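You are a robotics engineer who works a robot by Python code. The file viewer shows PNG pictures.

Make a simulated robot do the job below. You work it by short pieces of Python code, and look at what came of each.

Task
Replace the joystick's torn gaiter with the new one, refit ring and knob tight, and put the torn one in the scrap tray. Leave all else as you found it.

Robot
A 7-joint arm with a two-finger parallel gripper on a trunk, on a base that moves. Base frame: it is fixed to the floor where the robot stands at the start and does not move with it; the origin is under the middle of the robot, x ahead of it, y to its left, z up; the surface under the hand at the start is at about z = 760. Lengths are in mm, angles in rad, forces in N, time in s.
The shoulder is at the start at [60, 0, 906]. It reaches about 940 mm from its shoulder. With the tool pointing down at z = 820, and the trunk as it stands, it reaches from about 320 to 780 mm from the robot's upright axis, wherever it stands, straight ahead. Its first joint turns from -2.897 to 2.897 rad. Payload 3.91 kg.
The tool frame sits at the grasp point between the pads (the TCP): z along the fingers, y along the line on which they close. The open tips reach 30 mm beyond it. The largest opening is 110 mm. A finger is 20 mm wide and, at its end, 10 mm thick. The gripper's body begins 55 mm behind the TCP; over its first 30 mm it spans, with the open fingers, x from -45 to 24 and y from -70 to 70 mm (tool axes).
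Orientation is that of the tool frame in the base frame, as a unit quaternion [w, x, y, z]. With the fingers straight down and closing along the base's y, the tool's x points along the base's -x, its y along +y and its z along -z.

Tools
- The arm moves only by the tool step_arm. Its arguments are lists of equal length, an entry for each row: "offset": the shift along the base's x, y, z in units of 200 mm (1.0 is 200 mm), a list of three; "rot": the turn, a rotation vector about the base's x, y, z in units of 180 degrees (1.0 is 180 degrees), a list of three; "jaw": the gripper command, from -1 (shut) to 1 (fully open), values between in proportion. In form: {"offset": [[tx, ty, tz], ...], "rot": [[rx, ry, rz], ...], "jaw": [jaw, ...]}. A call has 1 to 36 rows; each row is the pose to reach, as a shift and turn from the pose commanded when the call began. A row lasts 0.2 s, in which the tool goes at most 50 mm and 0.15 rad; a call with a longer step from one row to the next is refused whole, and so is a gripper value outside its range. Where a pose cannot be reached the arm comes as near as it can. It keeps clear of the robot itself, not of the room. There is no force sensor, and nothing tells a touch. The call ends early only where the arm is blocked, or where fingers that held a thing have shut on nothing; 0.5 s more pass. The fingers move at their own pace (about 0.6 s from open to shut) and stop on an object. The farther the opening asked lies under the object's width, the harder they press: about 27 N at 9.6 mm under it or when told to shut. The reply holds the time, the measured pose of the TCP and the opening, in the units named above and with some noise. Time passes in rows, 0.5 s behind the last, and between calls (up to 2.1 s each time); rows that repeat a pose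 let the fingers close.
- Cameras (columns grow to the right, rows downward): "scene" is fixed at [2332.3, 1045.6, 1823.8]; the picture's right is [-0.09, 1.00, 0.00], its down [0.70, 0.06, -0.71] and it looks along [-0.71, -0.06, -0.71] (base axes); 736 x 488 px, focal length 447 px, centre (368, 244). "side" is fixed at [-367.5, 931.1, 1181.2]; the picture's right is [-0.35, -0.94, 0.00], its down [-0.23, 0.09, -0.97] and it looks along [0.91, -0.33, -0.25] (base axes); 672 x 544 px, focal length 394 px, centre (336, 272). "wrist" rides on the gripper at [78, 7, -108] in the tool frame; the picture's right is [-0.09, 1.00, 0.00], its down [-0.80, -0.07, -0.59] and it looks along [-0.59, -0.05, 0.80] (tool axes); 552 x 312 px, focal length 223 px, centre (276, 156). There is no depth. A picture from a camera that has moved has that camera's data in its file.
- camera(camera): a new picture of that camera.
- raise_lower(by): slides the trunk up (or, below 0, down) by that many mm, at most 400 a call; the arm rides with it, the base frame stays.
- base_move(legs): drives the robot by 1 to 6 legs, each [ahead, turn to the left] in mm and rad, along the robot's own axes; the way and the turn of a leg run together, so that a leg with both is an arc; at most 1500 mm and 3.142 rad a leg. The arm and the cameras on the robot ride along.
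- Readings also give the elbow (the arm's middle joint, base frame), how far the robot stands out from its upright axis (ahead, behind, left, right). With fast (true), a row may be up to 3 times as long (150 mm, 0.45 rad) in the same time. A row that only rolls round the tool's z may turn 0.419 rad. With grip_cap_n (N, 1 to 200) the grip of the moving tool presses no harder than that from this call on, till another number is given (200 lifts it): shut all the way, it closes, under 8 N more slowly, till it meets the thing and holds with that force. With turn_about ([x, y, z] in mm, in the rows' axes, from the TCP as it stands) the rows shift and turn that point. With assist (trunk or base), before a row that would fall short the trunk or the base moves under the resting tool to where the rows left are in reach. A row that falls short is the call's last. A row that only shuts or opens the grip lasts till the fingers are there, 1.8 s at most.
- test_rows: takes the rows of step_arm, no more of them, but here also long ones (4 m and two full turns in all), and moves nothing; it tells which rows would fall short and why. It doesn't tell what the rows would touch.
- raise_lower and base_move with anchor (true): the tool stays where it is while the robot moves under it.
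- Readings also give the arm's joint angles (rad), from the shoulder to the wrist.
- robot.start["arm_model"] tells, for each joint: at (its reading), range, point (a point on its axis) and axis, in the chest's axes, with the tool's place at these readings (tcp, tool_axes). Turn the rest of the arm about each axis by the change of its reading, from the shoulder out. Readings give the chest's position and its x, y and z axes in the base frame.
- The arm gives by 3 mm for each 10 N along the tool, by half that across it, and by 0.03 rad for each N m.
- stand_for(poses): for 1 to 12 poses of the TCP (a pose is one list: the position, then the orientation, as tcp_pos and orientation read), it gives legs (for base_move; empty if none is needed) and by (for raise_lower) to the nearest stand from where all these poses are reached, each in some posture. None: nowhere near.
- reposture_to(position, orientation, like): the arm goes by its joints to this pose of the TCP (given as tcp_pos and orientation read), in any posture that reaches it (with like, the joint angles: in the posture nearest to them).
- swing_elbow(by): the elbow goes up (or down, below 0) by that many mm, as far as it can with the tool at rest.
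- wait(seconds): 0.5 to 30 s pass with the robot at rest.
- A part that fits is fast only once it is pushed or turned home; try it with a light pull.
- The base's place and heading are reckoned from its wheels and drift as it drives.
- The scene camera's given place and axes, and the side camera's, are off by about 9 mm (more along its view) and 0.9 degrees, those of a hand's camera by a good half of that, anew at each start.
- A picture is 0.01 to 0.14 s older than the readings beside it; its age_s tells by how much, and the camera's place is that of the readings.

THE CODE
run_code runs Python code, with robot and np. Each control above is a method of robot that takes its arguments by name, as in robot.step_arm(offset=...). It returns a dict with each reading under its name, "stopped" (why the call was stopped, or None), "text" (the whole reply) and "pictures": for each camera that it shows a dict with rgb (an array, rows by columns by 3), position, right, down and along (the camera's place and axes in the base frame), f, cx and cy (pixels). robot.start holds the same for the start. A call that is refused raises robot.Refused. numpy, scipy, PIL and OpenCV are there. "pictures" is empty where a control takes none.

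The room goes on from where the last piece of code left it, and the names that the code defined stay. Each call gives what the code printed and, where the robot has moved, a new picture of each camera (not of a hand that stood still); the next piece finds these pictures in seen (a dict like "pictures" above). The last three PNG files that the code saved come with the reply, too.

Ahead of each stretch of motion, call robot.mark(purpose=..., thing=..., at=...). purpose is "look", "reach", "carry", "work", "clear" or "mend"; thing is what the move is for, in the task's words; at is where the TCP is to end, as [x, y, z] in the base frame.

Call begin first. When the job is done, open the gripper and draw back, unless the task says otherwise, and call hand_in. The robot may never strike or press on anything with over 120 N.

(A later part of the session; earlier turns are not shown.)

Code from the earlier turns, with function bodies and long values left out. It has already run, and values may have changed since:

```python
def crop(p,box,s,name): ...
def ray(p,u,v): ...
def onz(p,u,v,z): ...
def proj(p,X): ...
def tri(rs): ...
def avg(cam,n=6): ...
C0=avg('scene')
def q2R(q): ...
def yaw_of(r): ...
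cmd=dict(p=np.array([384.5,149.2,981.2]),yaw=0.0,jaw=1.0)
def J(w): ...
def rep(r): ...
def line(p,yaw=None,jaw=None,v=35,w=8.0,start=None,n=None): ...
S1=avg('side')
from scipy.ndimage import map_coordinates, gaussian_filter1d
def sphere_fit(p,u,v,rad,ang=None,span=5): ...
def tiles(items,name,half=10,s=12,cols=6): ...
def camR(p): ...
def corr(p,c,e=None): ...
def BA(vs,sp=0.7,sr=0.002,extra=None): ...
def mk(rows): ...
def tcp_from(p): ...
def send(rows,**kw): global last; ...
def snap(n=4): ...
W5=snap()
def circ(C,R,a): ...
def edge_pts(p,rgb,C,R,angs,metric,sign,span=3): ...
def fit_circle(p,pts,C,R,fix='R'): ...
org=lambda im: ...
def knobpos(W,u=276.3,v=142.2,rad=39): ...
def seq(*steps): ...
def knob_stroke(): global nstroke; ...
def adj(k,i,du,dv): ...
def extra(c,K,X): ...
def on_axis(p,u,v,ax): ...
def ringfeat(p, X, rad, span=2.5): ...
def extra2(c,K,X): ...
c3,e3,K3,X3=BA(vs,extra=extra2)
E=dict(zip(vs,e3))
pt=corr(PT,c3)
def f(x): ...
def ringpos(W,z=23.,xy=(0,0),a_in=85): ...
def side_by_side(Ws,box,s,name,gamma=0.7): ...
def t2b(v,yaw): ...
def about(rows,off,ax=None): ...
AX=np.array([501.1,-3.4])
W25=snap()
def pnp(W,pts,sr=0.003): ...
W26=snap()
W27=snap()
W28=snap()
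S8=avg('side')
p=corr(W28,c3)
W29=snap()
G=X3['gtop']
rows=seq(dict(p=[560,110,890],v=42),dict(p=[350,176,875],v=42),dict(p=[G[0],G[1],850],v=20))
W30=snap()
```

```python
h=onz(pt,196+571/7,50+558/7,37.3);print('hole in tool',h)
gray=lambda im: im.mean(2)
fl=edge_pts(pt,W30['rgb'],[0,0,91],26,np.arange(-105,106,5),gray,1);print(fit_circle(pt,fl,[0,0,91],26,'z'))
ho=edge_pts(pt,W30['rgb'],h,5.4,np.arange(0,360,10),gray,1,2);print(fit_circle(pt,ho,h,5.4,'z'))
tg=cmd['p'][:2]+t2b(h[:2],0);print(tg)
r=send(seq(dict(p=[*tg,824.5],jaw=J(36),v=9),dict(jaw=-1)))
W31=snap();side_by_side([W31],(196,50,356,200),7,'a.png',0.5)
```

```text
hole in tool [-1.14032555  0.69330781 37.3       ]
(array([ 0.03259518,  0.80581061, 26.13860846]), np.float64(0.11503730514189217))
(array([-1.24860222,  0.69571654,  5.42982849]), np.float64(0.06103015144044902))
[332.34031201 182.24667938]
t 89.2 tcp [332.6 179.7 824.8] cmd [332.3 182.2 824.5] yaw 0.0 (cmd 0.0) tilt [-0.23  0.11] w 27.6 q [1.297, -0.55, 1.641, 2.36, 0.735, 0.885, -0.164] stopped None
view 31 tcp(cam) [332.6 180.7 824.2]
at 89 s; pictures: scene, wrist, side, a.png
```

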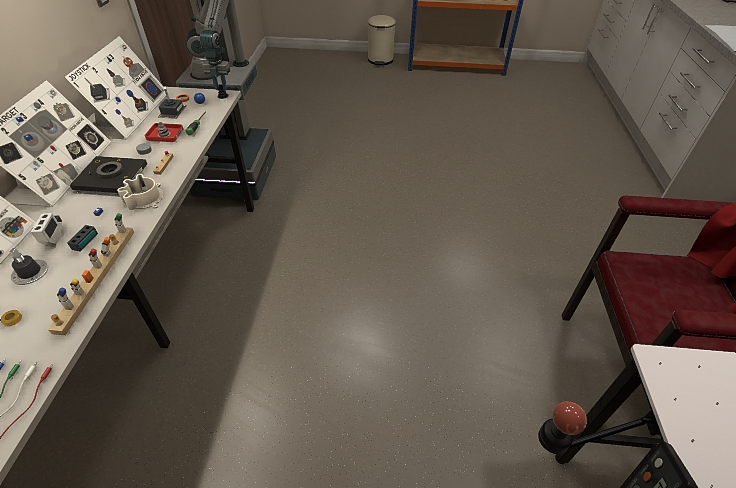

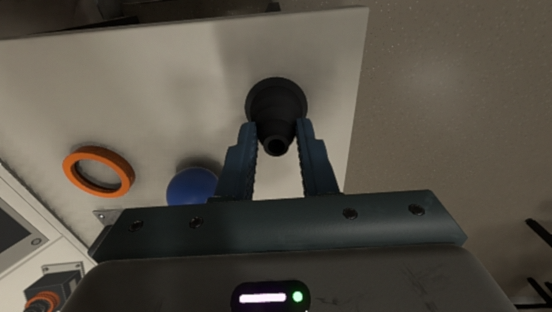

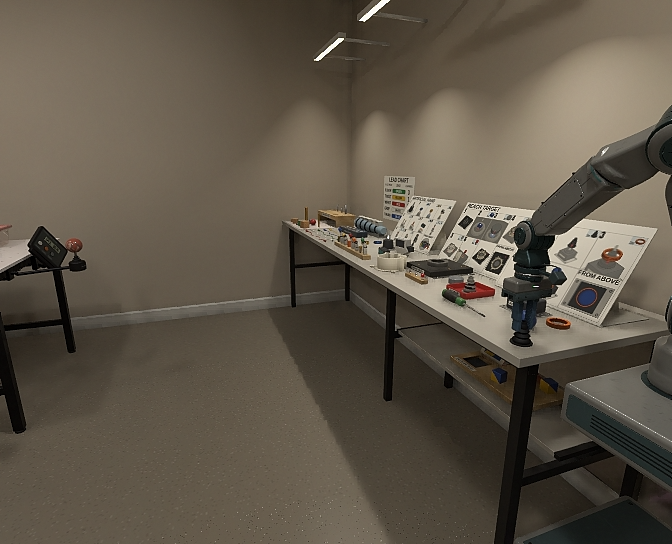

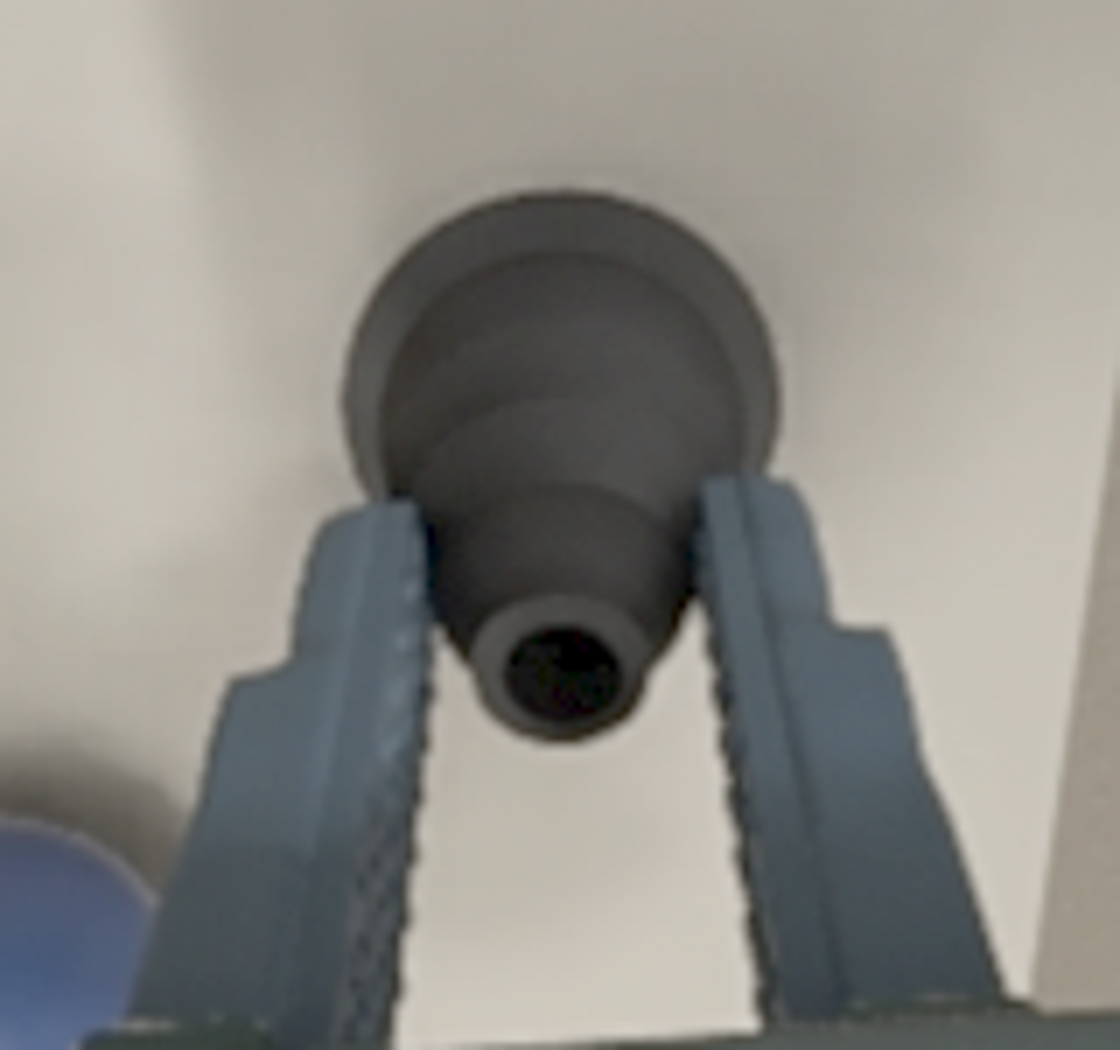

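```python
def gaiterpos(W,zt=11.5):
    h=np.array([1,0,zt])
    for i in range(2):
        ho=edge_pts(pt,W['rgb'],h,5.4,np.arange(0,360,10),gray,1,3);x,sd=fit_circle(pt,ho,h,5.4,'z');h[:2]=x[:2]
    print('hole',x.round(2),round(sd,2));return h
gaiterpos(W31)
fl=edge_pts(pt,W31['rgb'],[1,0,65.5],26,np.arange(-105,106,5),gray,1);print(fit_circle(pt,fl,[0,0,65.5],26,'z'))
robot.mark(purpose='carry',thing='new gaiter',at=[501.1,-3.4,875])
r=send(seq(dict(z=845,v=20),dict(p=[345,167,890]),dict(p=[440,62,958]),dict(p=[501.4,-3.6,960],v=30)))
W32=snap();gaiterpos(W32);side_by_side([W32],(196,0,356,200),6,'a.png',0.5)
S8=avg('side');side_by_side([S8],(500,230,570,322),10,'c.png',0.7)
```

```text
hole [-0.1  -0.12  6.71] 0.45
(array([ 2.52158754,  0.06893634, 26.25380539]), np.float64(0.1388489212888313))
t 92.1 tcp [502.6  -5.5 960.5] cmd [501.4  -3.6 960. ] yaw 0.0 (cmd 0.0) tilt [0.11 0.  ] w 27.6 q [2.138, -0.456, 1.819, 1.805, 0.466, 1.253, -0.449] stopped None
view 32 tcp(cam) [500.7  -4.8 961.2]
hole [-0.15 -0.16  6.77] 0.42
at 92 s; pictures: scene, wrist, side, a.png, c.png
```

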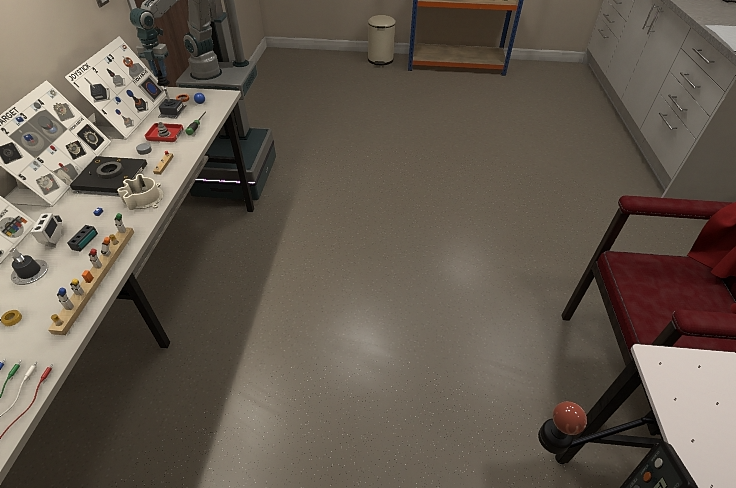

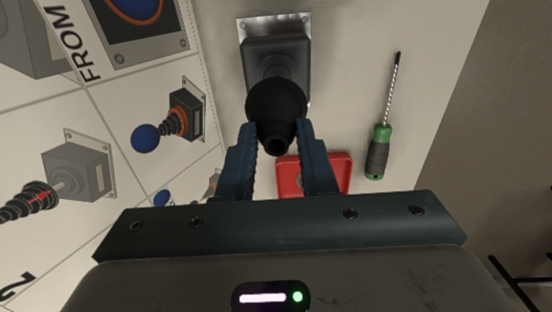

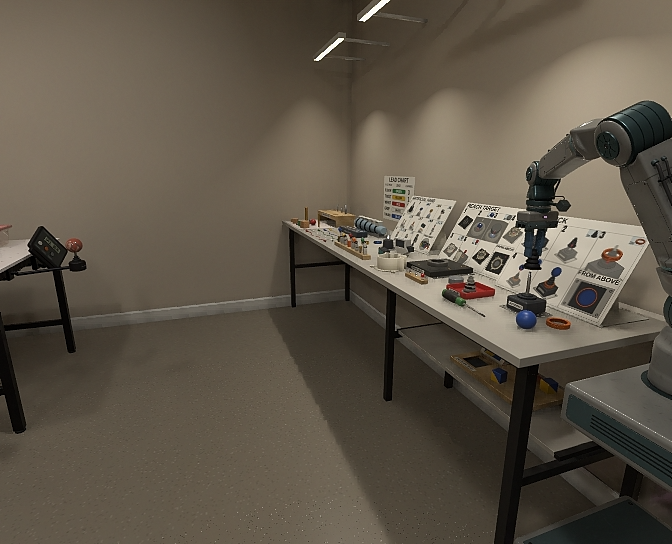

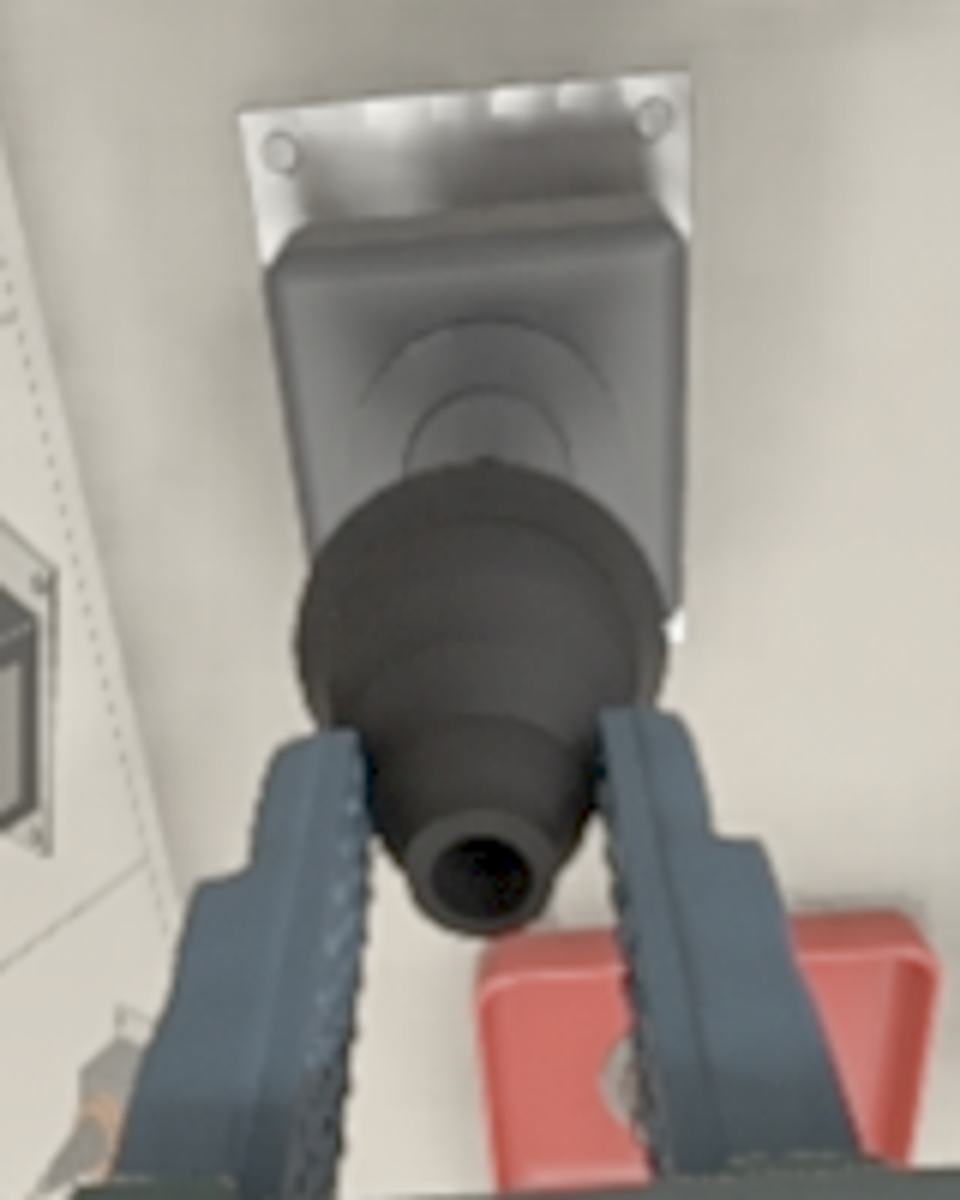

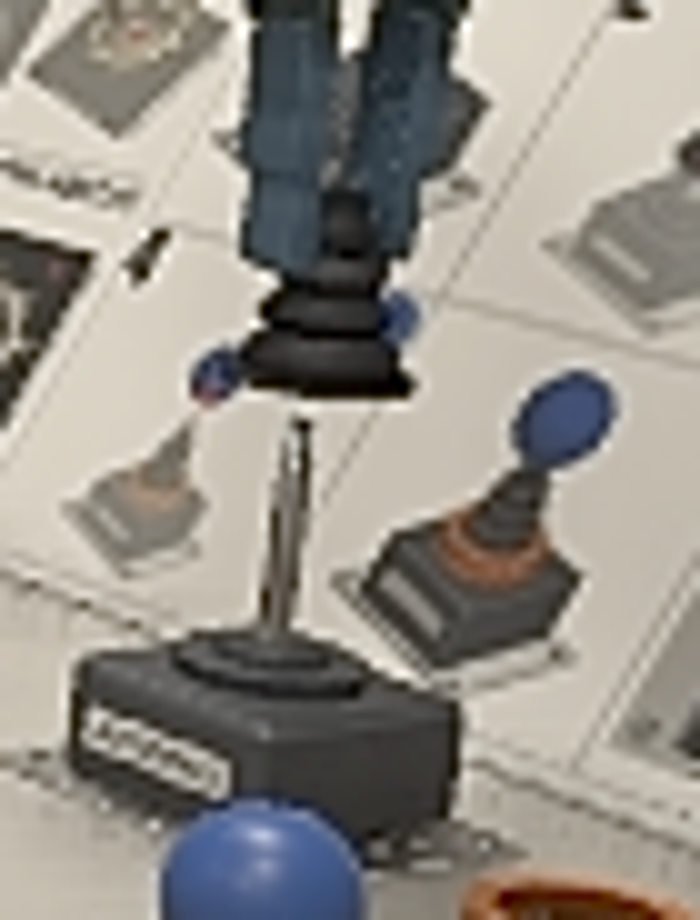

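```python
p=corr(W32,c3)
pts=dict(s1=(196+281/6,152/6),s2=(196+654/6,117/6),c1=(196+238/6,112/6),c2=(196+691/6,70/6),c3=(196+684/6,641/6),p5a=(196+40/6,582/6))
T,R,p=pnp(W32,pts)
for k in ('bs2','bk','sd'): pts[k]=tuple(proj(p,X3[k]))
tiles([(k,W32,*uv) for k,uv in pts.items()],'a.png',cols=5)
print('hole',onz(pt,196+482/6,876/6,11.3))
ho=edge_pts(pt,W32['rgb'],[1.5,0,11.3],5.4,np.arange(0,360,10),gray,1,1.5);print(fit_circle(pt,ho,[1.5,0,11.3],5.4,'z'))
fl=edge_pts(pt,W32['rgb'],[2,0,65.5],26,np.arange(-105,106,5),gray,1);print(fit_circle(pt,fl,[0,0,65.5],26,'z'))
print('stud in tool',R.T@(X3['stud']-T))
```

```text
pnp tcp [500.84  -4.51 961.52] tilt [-0.09 -0.07] res 0.85
hole [ 1.8793361  -0.04343674 11.3       ]
(array([ 1.53651983, -0.046607  ,  5.51626592]), np.float64(0.08799603341381028))
(array([ 2.71179899,  0.13174726, 26.15797642]), np.float64(0.3811448652074743))
stud in tool [-0.42663839  1.21286576 81.09675494]
at 92 s; pictures: a.png
```

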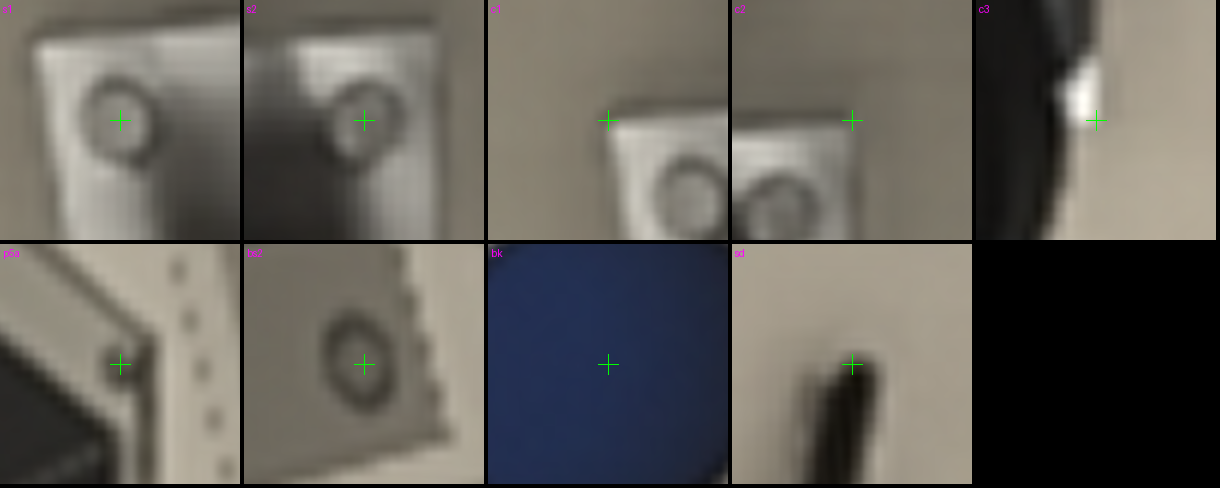

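```python
nb=np.linalg.svd(np.array([X3[k] for k in ('bs1','bs2','bs3','bk','p2a','p2b','p5a')])-np.mean([X3[k] for k in ('bs1','bs2','bs3','bk','p2a','p2b','p5a')],0))[2]
AXES={k:(np.array([1.,0,0]),np.array([0,1.,0])) for k in ('s1','s2','s3','s4','sd')}
AXES.update({k:(nb[0],nb[1]) for k in ('bs1','bs2','p5a','bk')})
SIZE=dict(s1=9,s2=9,s3=9,s4=9,sd=8,bs1=9,bs2=9,p5a=9,bk=24)
REF={k:p for k in ('s1','s2','sd','bs2','p5a','bk')}
for k in ('s3','s4','bs1'): REF[k]=corr(W5,c3,E[5])
def patch(p,k,d=(0,0)):
    a,b=AXES[k];s=np.linspace(-SIZE[k],SIZE[k],31);Q=proj(p,X3[k]+s[:,None,None]*a+s[None,:,None]*b)+d
    if Q.min()<0 or Q[...,0].max()>551 or Q[...,1].max()>311: return None
    v=map_coordinates(p['rgb'].astype(float).mean(2),[Q[...,1]-.5,Q[...,0]-.5],order=1);v=v-v.mean();return v/(np.linalg.norm(v)+1e-9)
from scipy.optimize import minimize
def autopnp(W):
    p=corr(W,c3);pts={}
    for k in AXES:
        t=patch(REF[k],k)
        if t is None or patch(p,k) is None: continue
        def sc(d):
            q=patch(p,k,d);return 1 if q is None else -(q*t).sum()
        d0=min(((a,b) for a in range(-4,5,2) for b in range(-4,5,2)),key=sc)
        s=minimize(sc,d0,method='Nelder-Mead',options=dict(xatol=.02,fatol=1e-4,initial_simplex=np.array(d0)+np.array([[0,0],[1,0],[0,1.]])))
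        if s.fun<-0.75: pts[k]=proj(p,X3[k])+s.x
    print(list(pts));return pnp(W,pts)
_=autopnp(W32);_=autopnp(W26);_=autopnp(W27)
r=send(seq(dict(p=[503.1,-2.8,940],v=20),dict(z=905,v=14)))
W33=snap();T,R,_=autopnp(W33);print('stud in tool',R.T@(X3['stud']-T))
ho=edge_pts(pt,W33['rgb'],[1.5,0,11.3],5.4,np.arange(0,360,10),gray,1,1.5);print(fit_circle(pt,ho,[1.5,0,11.3],5.4,'z'))
side_by_side([W33],(196,0,356,200),5,'a.png',0.5)
```

```text
['s1', 's2', 'sd', 'bs2', 'p5a', 'bk']
pnp tcp [500.8   -4.55 961.48] tilt [-0.08 -0.06] res 0.02
['s1', 's2', 'sd', 'bs2', 'p5a', 'bk']
pnp tcp [500.21  -4.23 876.96] tilt [-0.19  0.11] res 0.99
['s1', 's2', 'sd', 'bs2', 'p5a', 'bk']
pnp tcp [500.36  -3.82 886.48] tilt [-0.22  0.06] res 5.93
t 93.5 tcp [502.2  -3.  906.1] cmd [503.1  -2.8 905. ] yaw 0.0 (cmd 0.0) tilt [0. 0.] w 27.6 q [2.187, -0.517, 1.887, 1.899, 0.546, 1.131, -0.51] stopped None
view 33 tcp(cam) [503.4  -3.4 906.4]
['s1', 's2', 'sd', 'bs2', 'p5a', 'bk']
pnp tcp [501.1   -3.33 906.26] tilt [-0.    0.02] res 0.44
stud in tool [-0.05136867 -0.07149868 25.8450725 ]
(array([ 1.56935053, -0.05177376,  5.47884574]), np.float64(0.06150896479696655))
at 93 s; pictures: scene, wrist, side, a.png
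```

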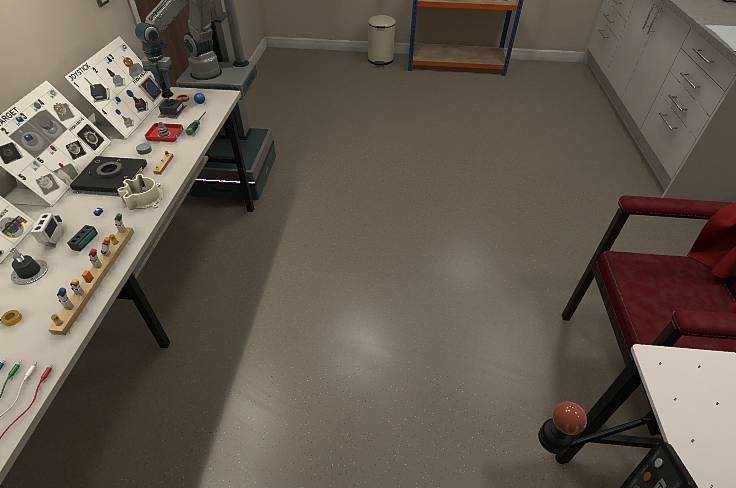

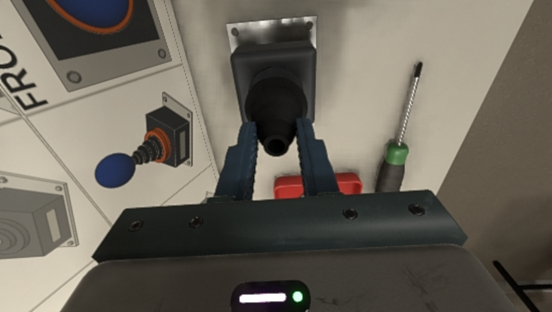

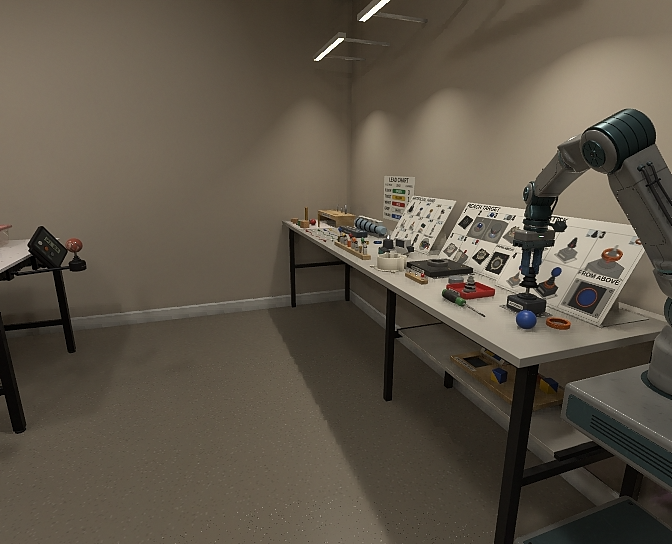

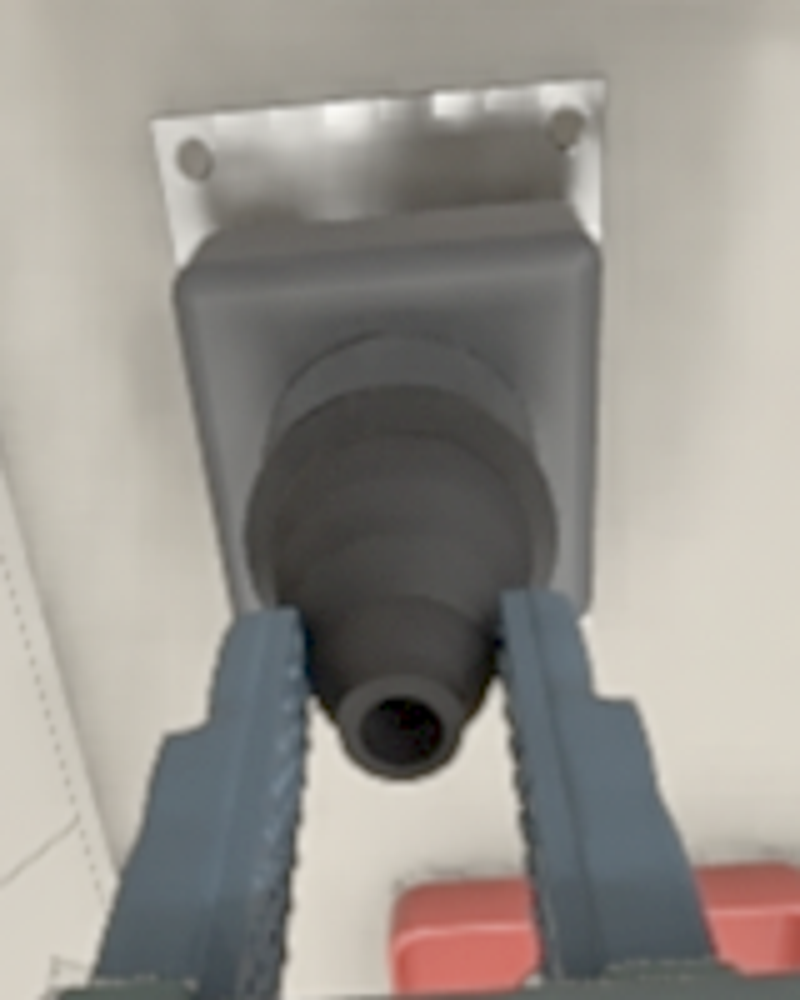

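```python
r=send(seq(dict(p=[504.3,-2.8,901],v=5),dict(z=888,v=4.5)))
W34=snap();T,R,_=autopnp(W34);print('stud in tool',R.T@(X3['stud']-T))
side_by_side([W27,W34],(226,60,326,170),8,'a.png',0.5)
```

```text
t 94.7 tcp [502.9  -2.1 887.5] cmd [504.3  -2.8 888. ] yaw 0.0 (cmd 0.0) tilt [0. 0.] w 27.6 q [2.211, -0.541, 1.915, 1.92, 0.576, 1.098, -0.532] stopped None
view 34 tcp(cam) [503.4  -2.4 887.6]
['s1', 's2', 'sd', 'bs2', 'p5a', 'bk']
pnp tcp [502.85  -3.15 889.26] tilt [-0.02  0.01] res 5.48
stud in tool [ 1.70557006 -0.24483092  8.8401249 ]
at 95 s; pictures: scene, wrist, side, a.png
```

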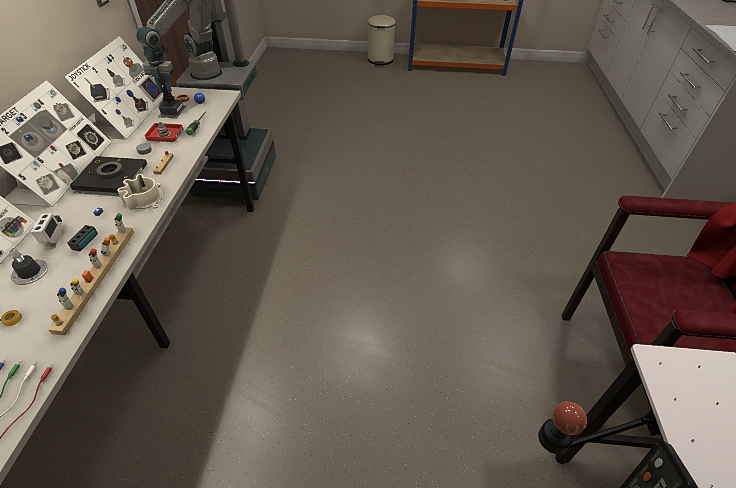

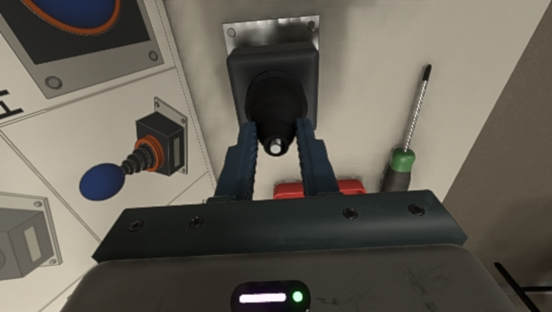

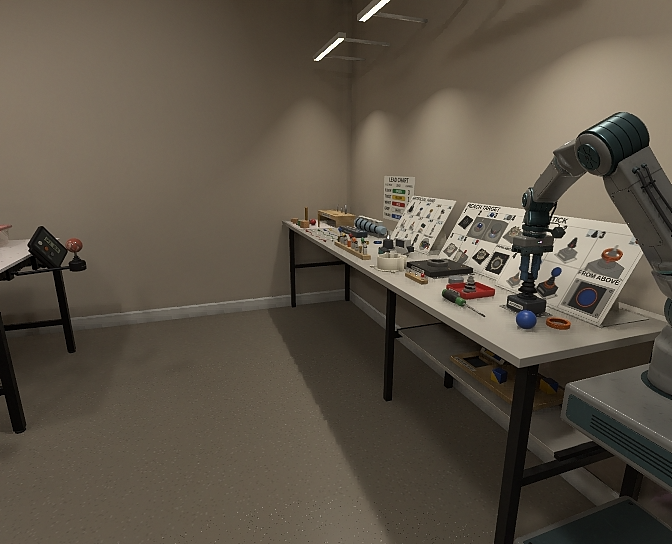

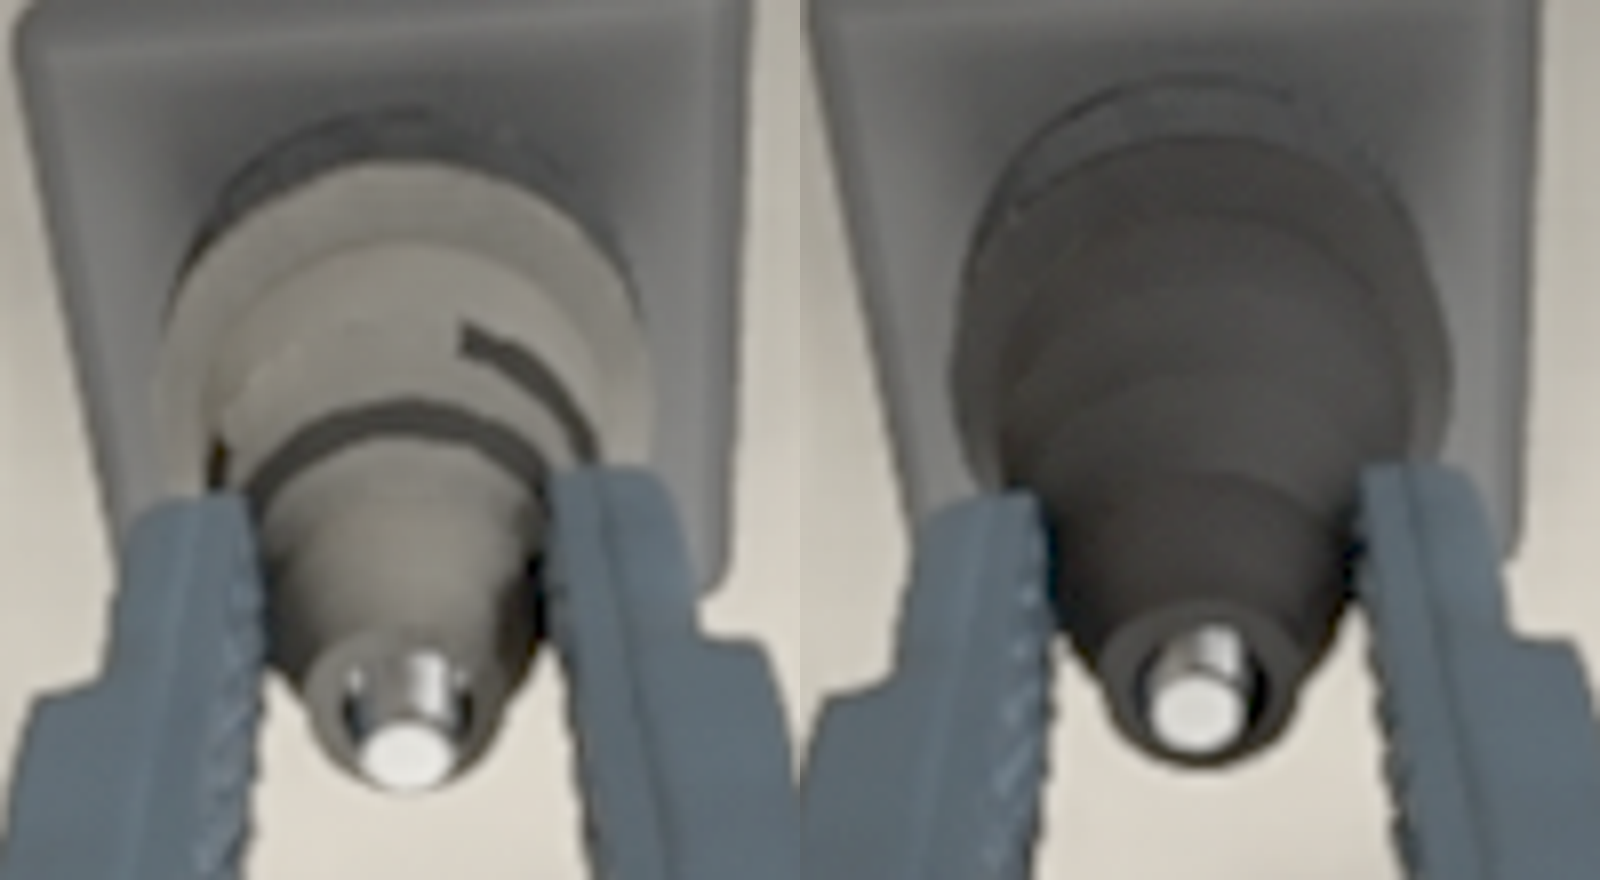

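```python
robot.mark(purpose='work',thing='new gaiter',at=[502.7,-3.4,874])
r=send(seq(dict(p=[504.3,-3.0,871],v=3.5)))
W35=snap();T,R,_=autopnp(W35);print('stud in tool',R.T@(X3['stud']-T))
side_by_side([W25,W35],(226,60,326,180),8,'a.png',0.5)
S9=avg('side');side_by_side([S8,S9],(500,260,556,322),14,'c.png',0.6)
```

```text
t 95.9 tcp [503.   -3.  874.1] cmd [504.3  -3.  871. ] yaw -0.1 (cmd 0.0) tilt [-0.11  0.11] w 27.6 q [2.229, -0.56, 1.937, 1.939, 0.6, 1.066, -0.552] stopped None
view 35 tcp(cam) [503.3  -3.  875.3]
['s1', 's2', 'sd', 'bs2', 'p5a', 'bk']
pnp tcp [502.76  -4.02 874.9 ] tilt [-0.02  0.04] res 1.14
stud in tool [ 1.62220297  0.63279332 -5.51837357]
at 96 s; pictures: scene, wrist, side, a.png, c.png
```

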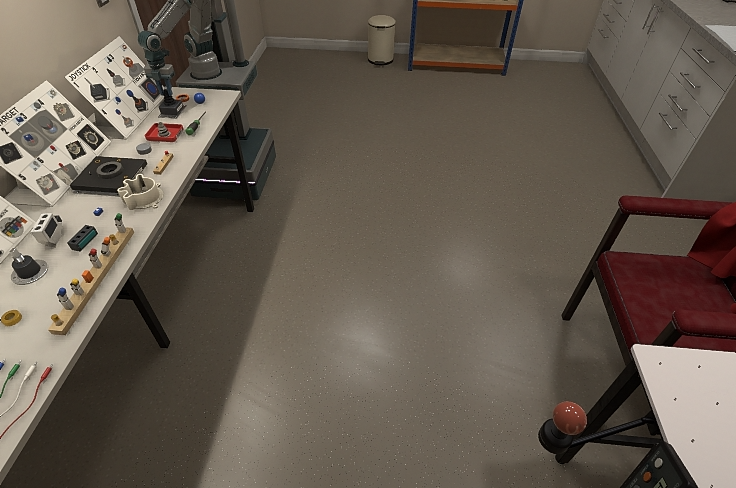

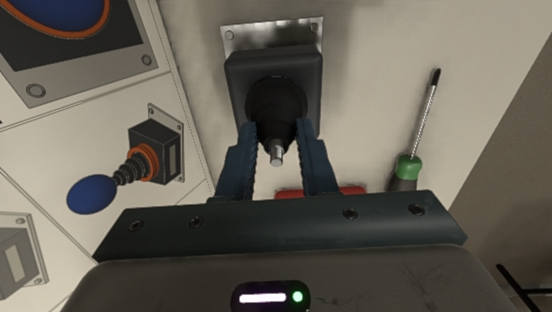

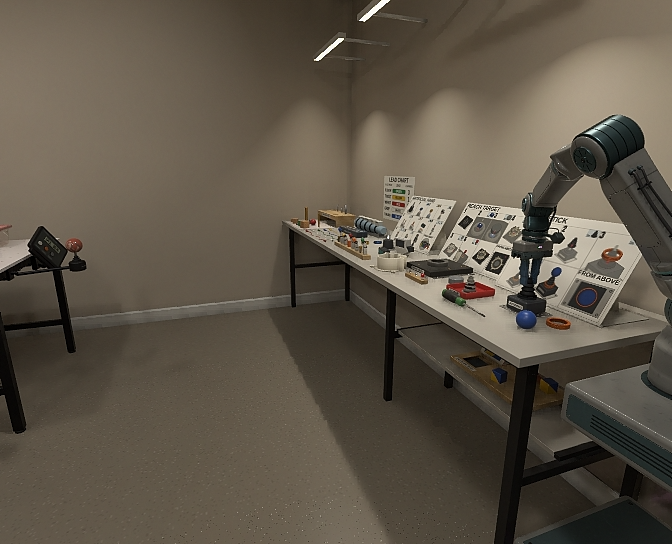

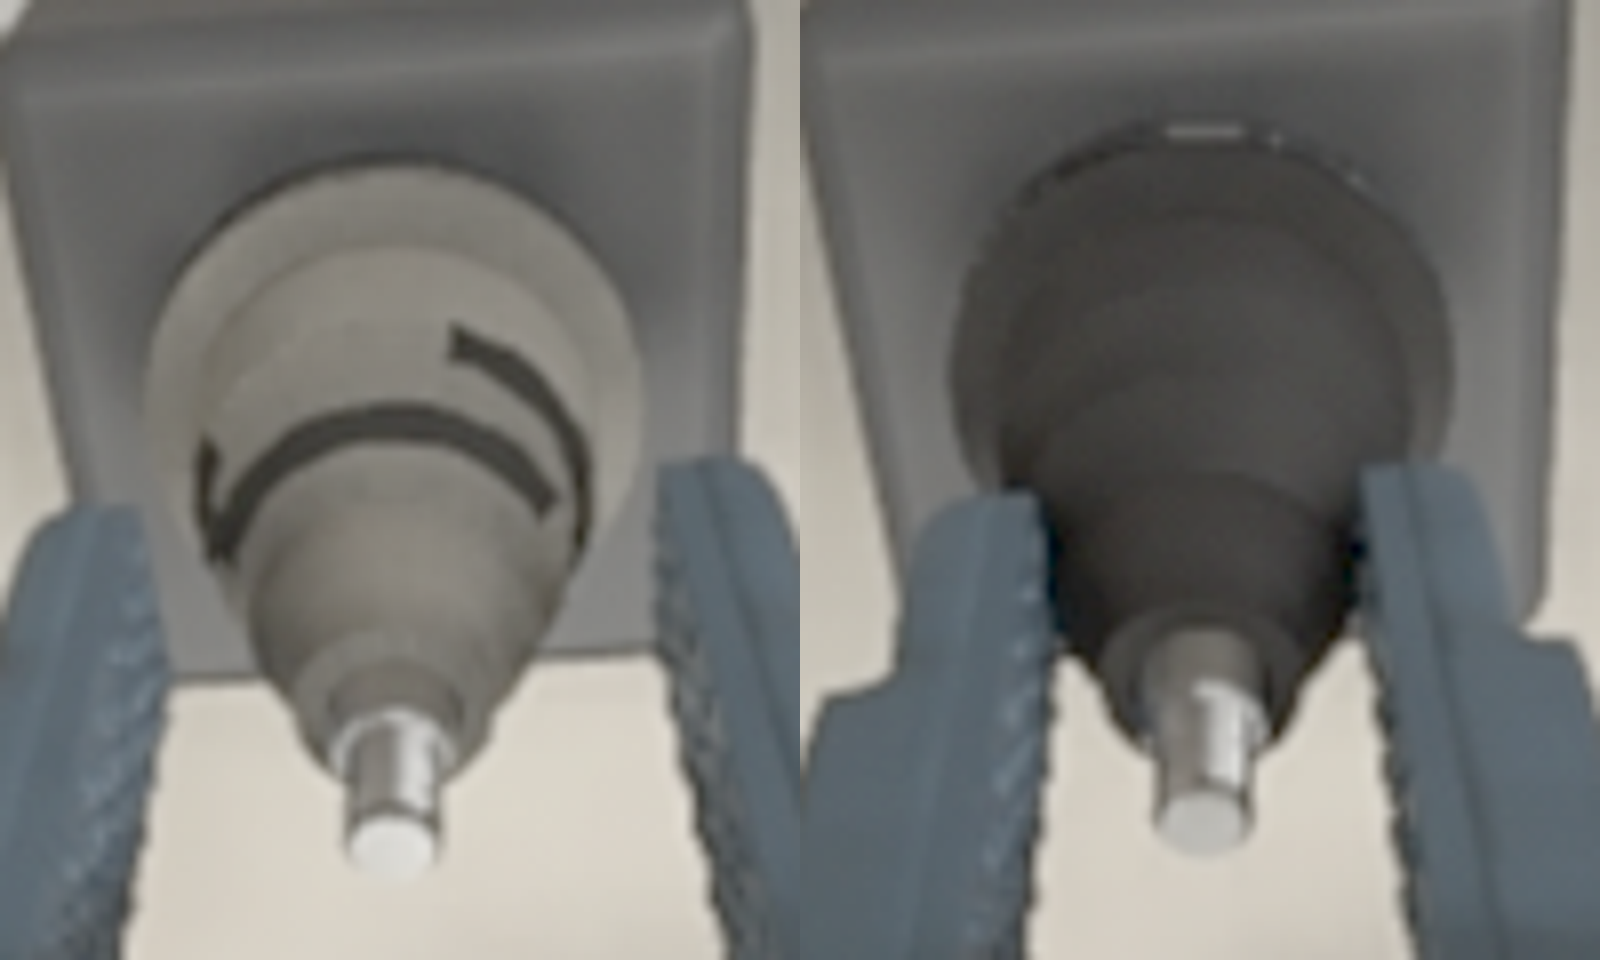

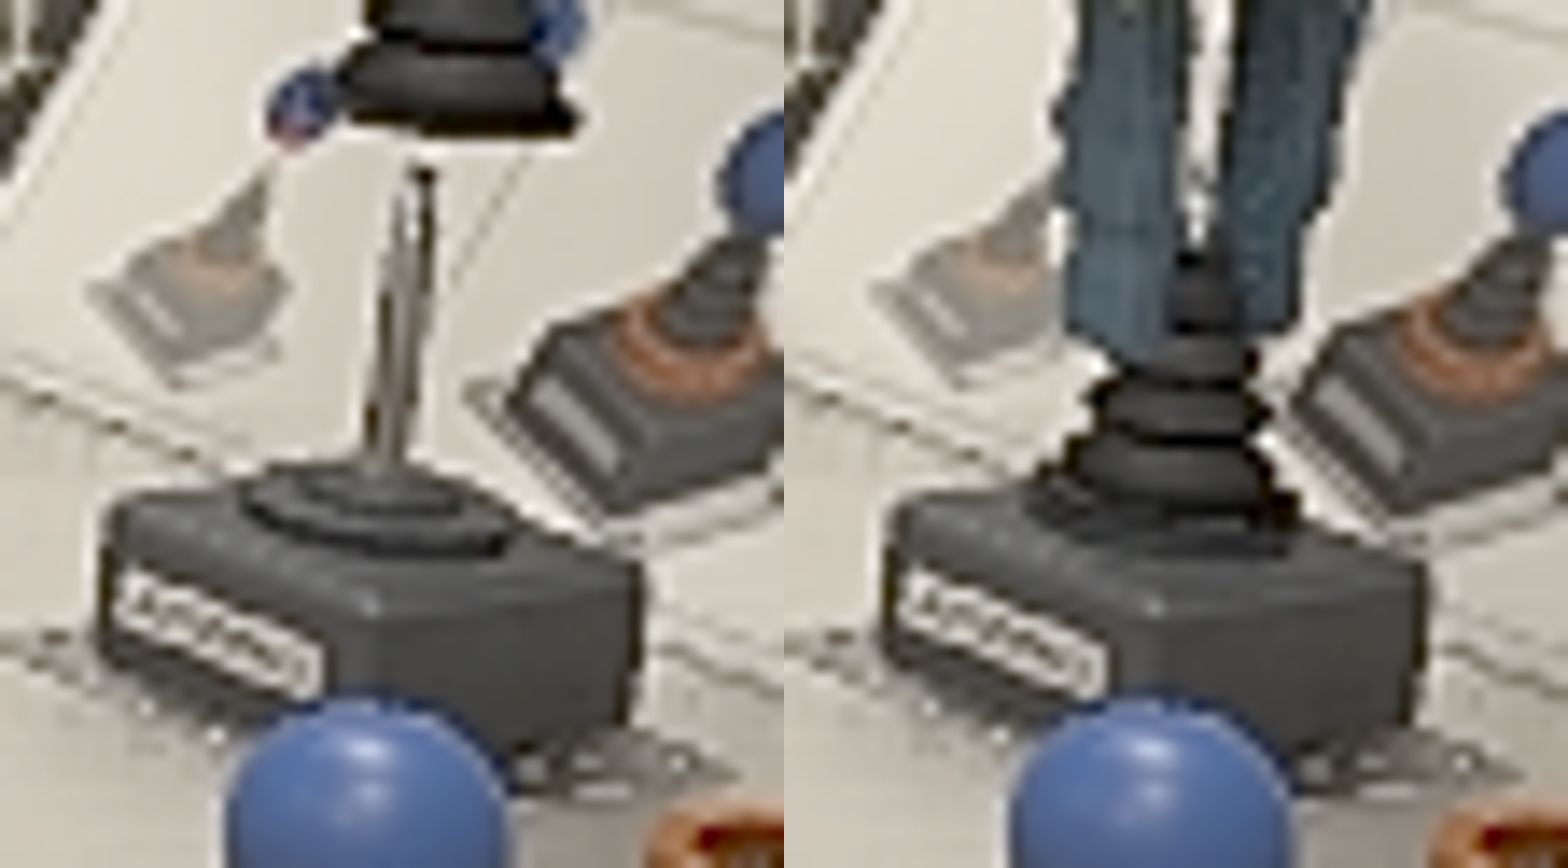

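```python
robot.mark(purpose='clear',thing='new gaiter',at=[450,-2,872])
r=send(seq(dict(z=873,jaw=J(33)),dict(z=875,jaw=J(48)),dict(p=[450,-2,872],jaw=J(62),v=28)))
robot.mark(purpose='reach',thing='ring',at=[382.8,0,791])
r=send(seq(dict(p=[398,0,850],jaw=J(76),v=30),dict(p=[383,0,812],v=22)))
W36=snap();a=ringpos(W36,43,(0,0),180);side_by_side([W36],(196,50,356,200),5,'a.png')
S9=avg('side');side_by_side([S1,S9],(500,260,556,322),14,'c.png',0.6)
```

```text
t 97.2 tcp [448.8  -2.9 872.6] cmd [450.  -2. 872.] yaw -0.1 (cmd 0.0) tilt [-0.23  0.11] w 62.4 q [2.046, -0.45, 1.806, 2.117, 0.532, 0.979, -0.529] stopped None
t 98.4 tcp [381.2  -0.9 813.4] cmd [383.   0. 812.] yaw -0.1 (cmd 0.0) tilt [-0.11  0.11] w 76.3 q [1.965, -0.393, 1.803, 2.386, 0.578, 0.745, -0.588] stopped None
view 36 tcp(cam) [381.5  -1.3 814.4]
ring in tool [-0.54  1.19 46.8 ] 0.14
at 98 s; pictures: scene, wrist, side, a.png, c.png
```

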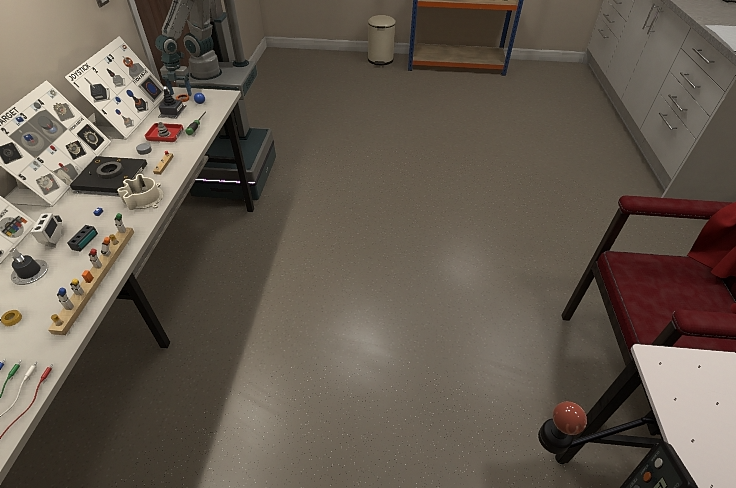

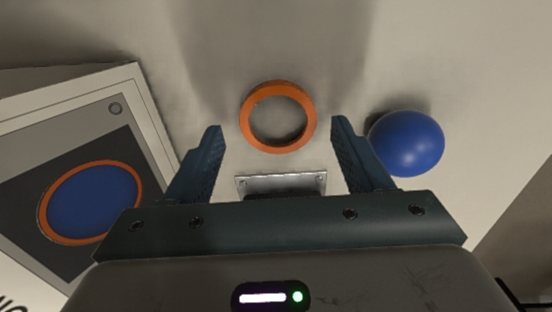

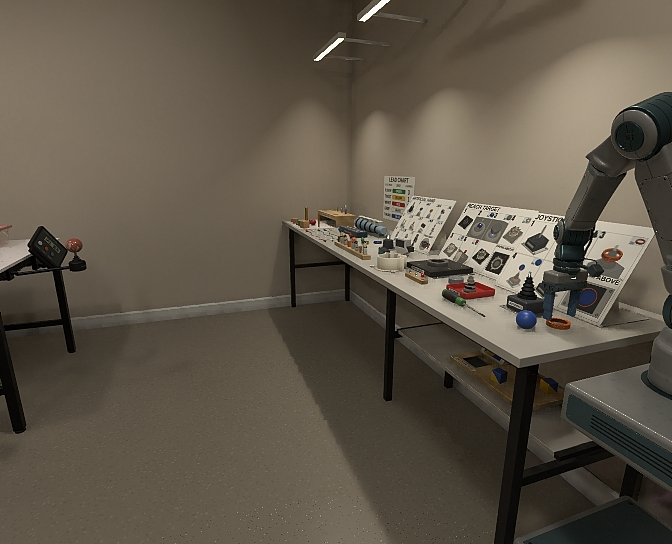

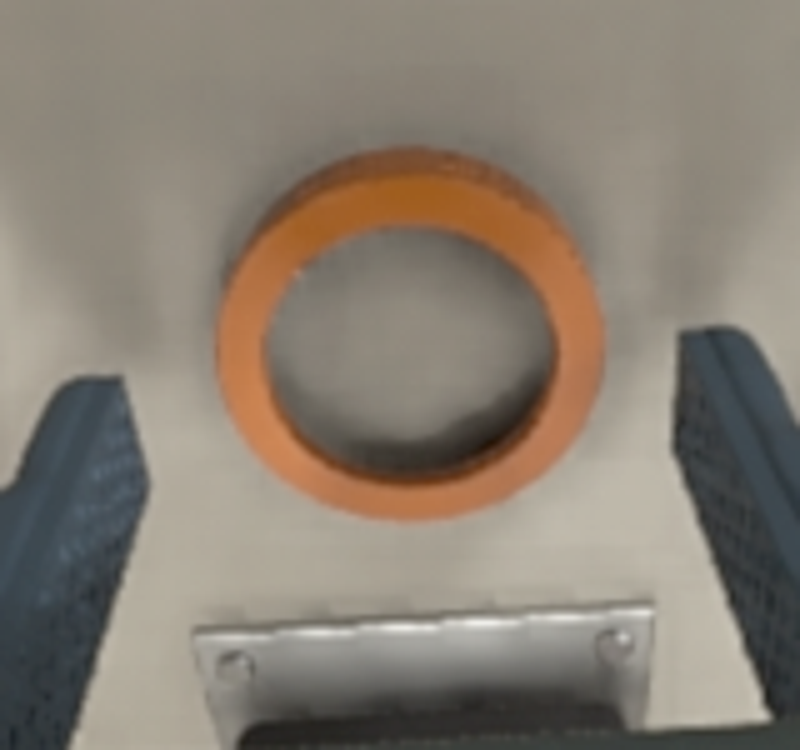

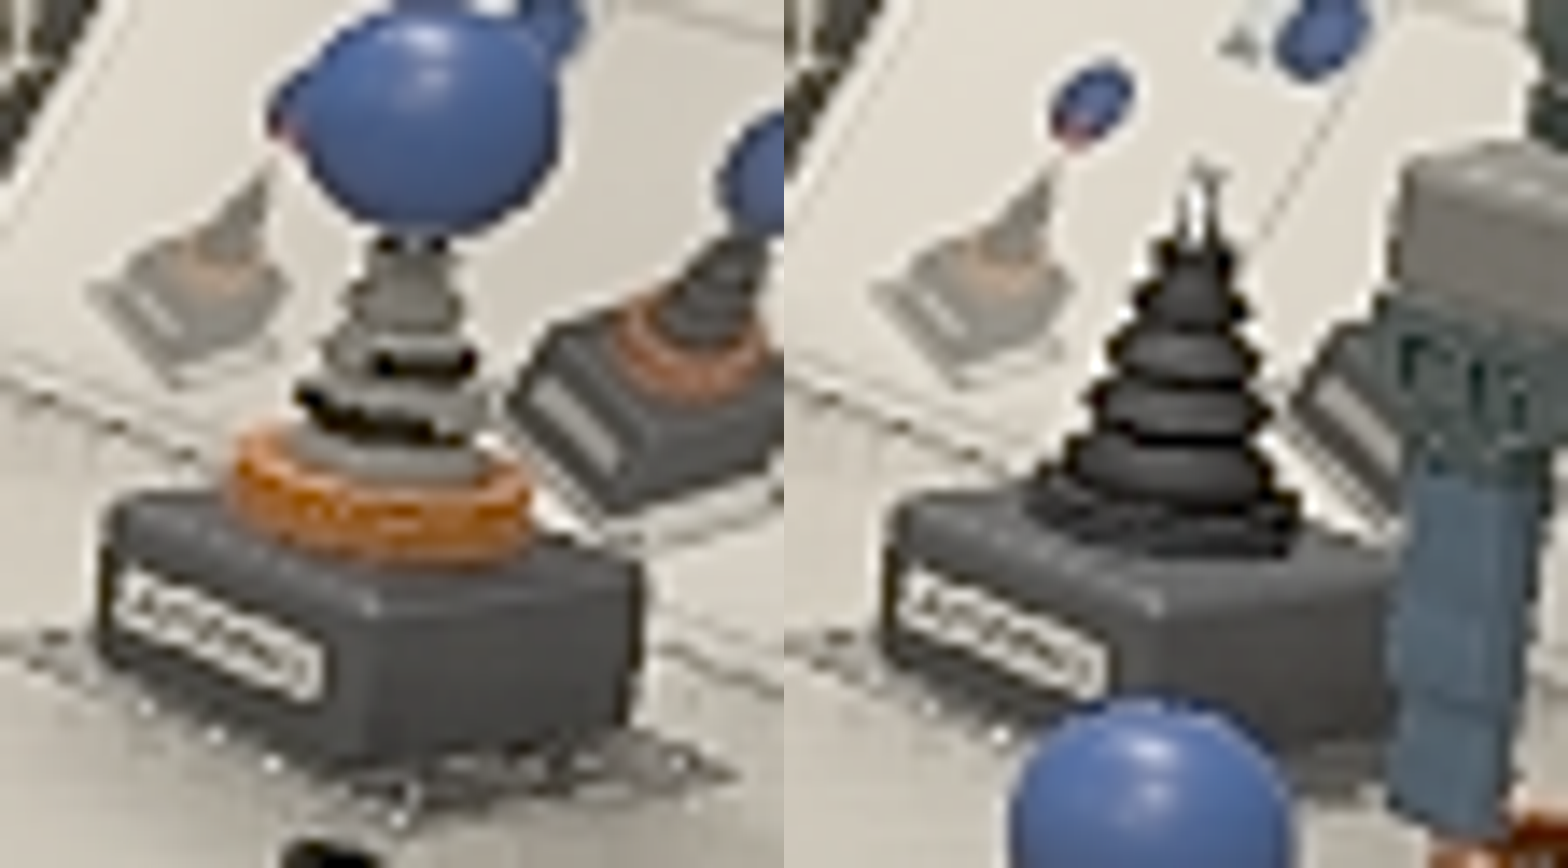

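```python
r=send(seq(dict(p=[383.3,1.1,788.5],jaw=J(68),v=8),dict(jaw=-1)))
W37=snap();a=ringpos(W37,23,(0,0),180)
if 56<r['grip_width']<61 and a[2]<25.5:
    rows=seq(dict(z=815,v=20),dict(p=[385,0,880],yaw=40),dict(p=[420,-1,926],yaw=72),dict(p=[*AX,928],yaw=112),dict(z=860,yaw=155))
    print(robot.test_rows(**mk(rows+[(np.array([*AX,838]),155,-1),(np.array([*AX,838]),0,-1),(np.array([*AX,836]),-110,-1),(np.array([*AX,836]),-205,-1)]))['text'])
    robot.mark(purpose='carry',thing='ring',at=[501.1,-3.4,839])
    r=send(rows);print(r['text'])
    W38=snap();a=ringpos(W38,23,(0,0));T,R,_=autopnp(W38);print('axis in tool',R.T@(np.array([*AX,T[2]-28])-T))
    side_by_side([W38],(196,20,356,200),6,'a.png',.6)
```

```text
t 100.1 tcp [384.    1.1 789.9] cmd [383.3   1.1 788.5] yaw -0.1 (cmd 0.0) tilt [0.   0.11] w 58.7 q [2.073, -0.436, 1.925, 2.402, 0.668, 0.695, -0.658] stopped None
view 37 tcp(cam) [384.4   0.5 790.8]
ring in tool [ 1.36 -0.08 21.79] 0.3
every row is in reach
t 104.9 tcp [500.6  -3.  859.8] cmd [501.1  -3.4 860. ] yaw 155.2 (cmd 155.0) tilt [-0.11  0.02] w 58.7 q [0.984, 0.688, 1.33, 1.972, -0.761, 1.112, -2.032] stopped None
clock: 104.9
tcp_pos: [500.6, -3.0, 859.8]
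orientation: [0.0, 0.977, -0.215, 0.001]
grip_width: 58.7
joint angles: [0.984, 0.688, 1.33, 1.972, -0.761, 1.112, -2.032]
elbow: [228.4, -188.3, 1193.1]
joints allow a turn about the tool's z of: [5.76, -1.222]
trunk travel left (down, up): [-351.0, 259.0]
robot x, y, heading: [1.2, -1.8, 0.0]
stands out: [594.0, 250.0, 258.0, 267.0]
chest position: [-0.0, -1.0, 906.4]
chest axes: [[1.0, 0.0, 0.0], [0.0, 1.0, 0.0], [0.0, 0.0, 1.0]]
view 38 tcp(cam) [500.6  -2.1 860.1]
ring in tool [ 0.92 -0.16 21.99] 0.2
['s3', 'sd', 'bs1', 'bs2']
pnp tcp [500.81  -3.22 860.24] tilt [ 0.25 -0.04] res 0.47
axis in tool [ 0.21906333  0.07560656 27.99973068]
at 105 s; pictures: scene, wrist, side, a.png
```

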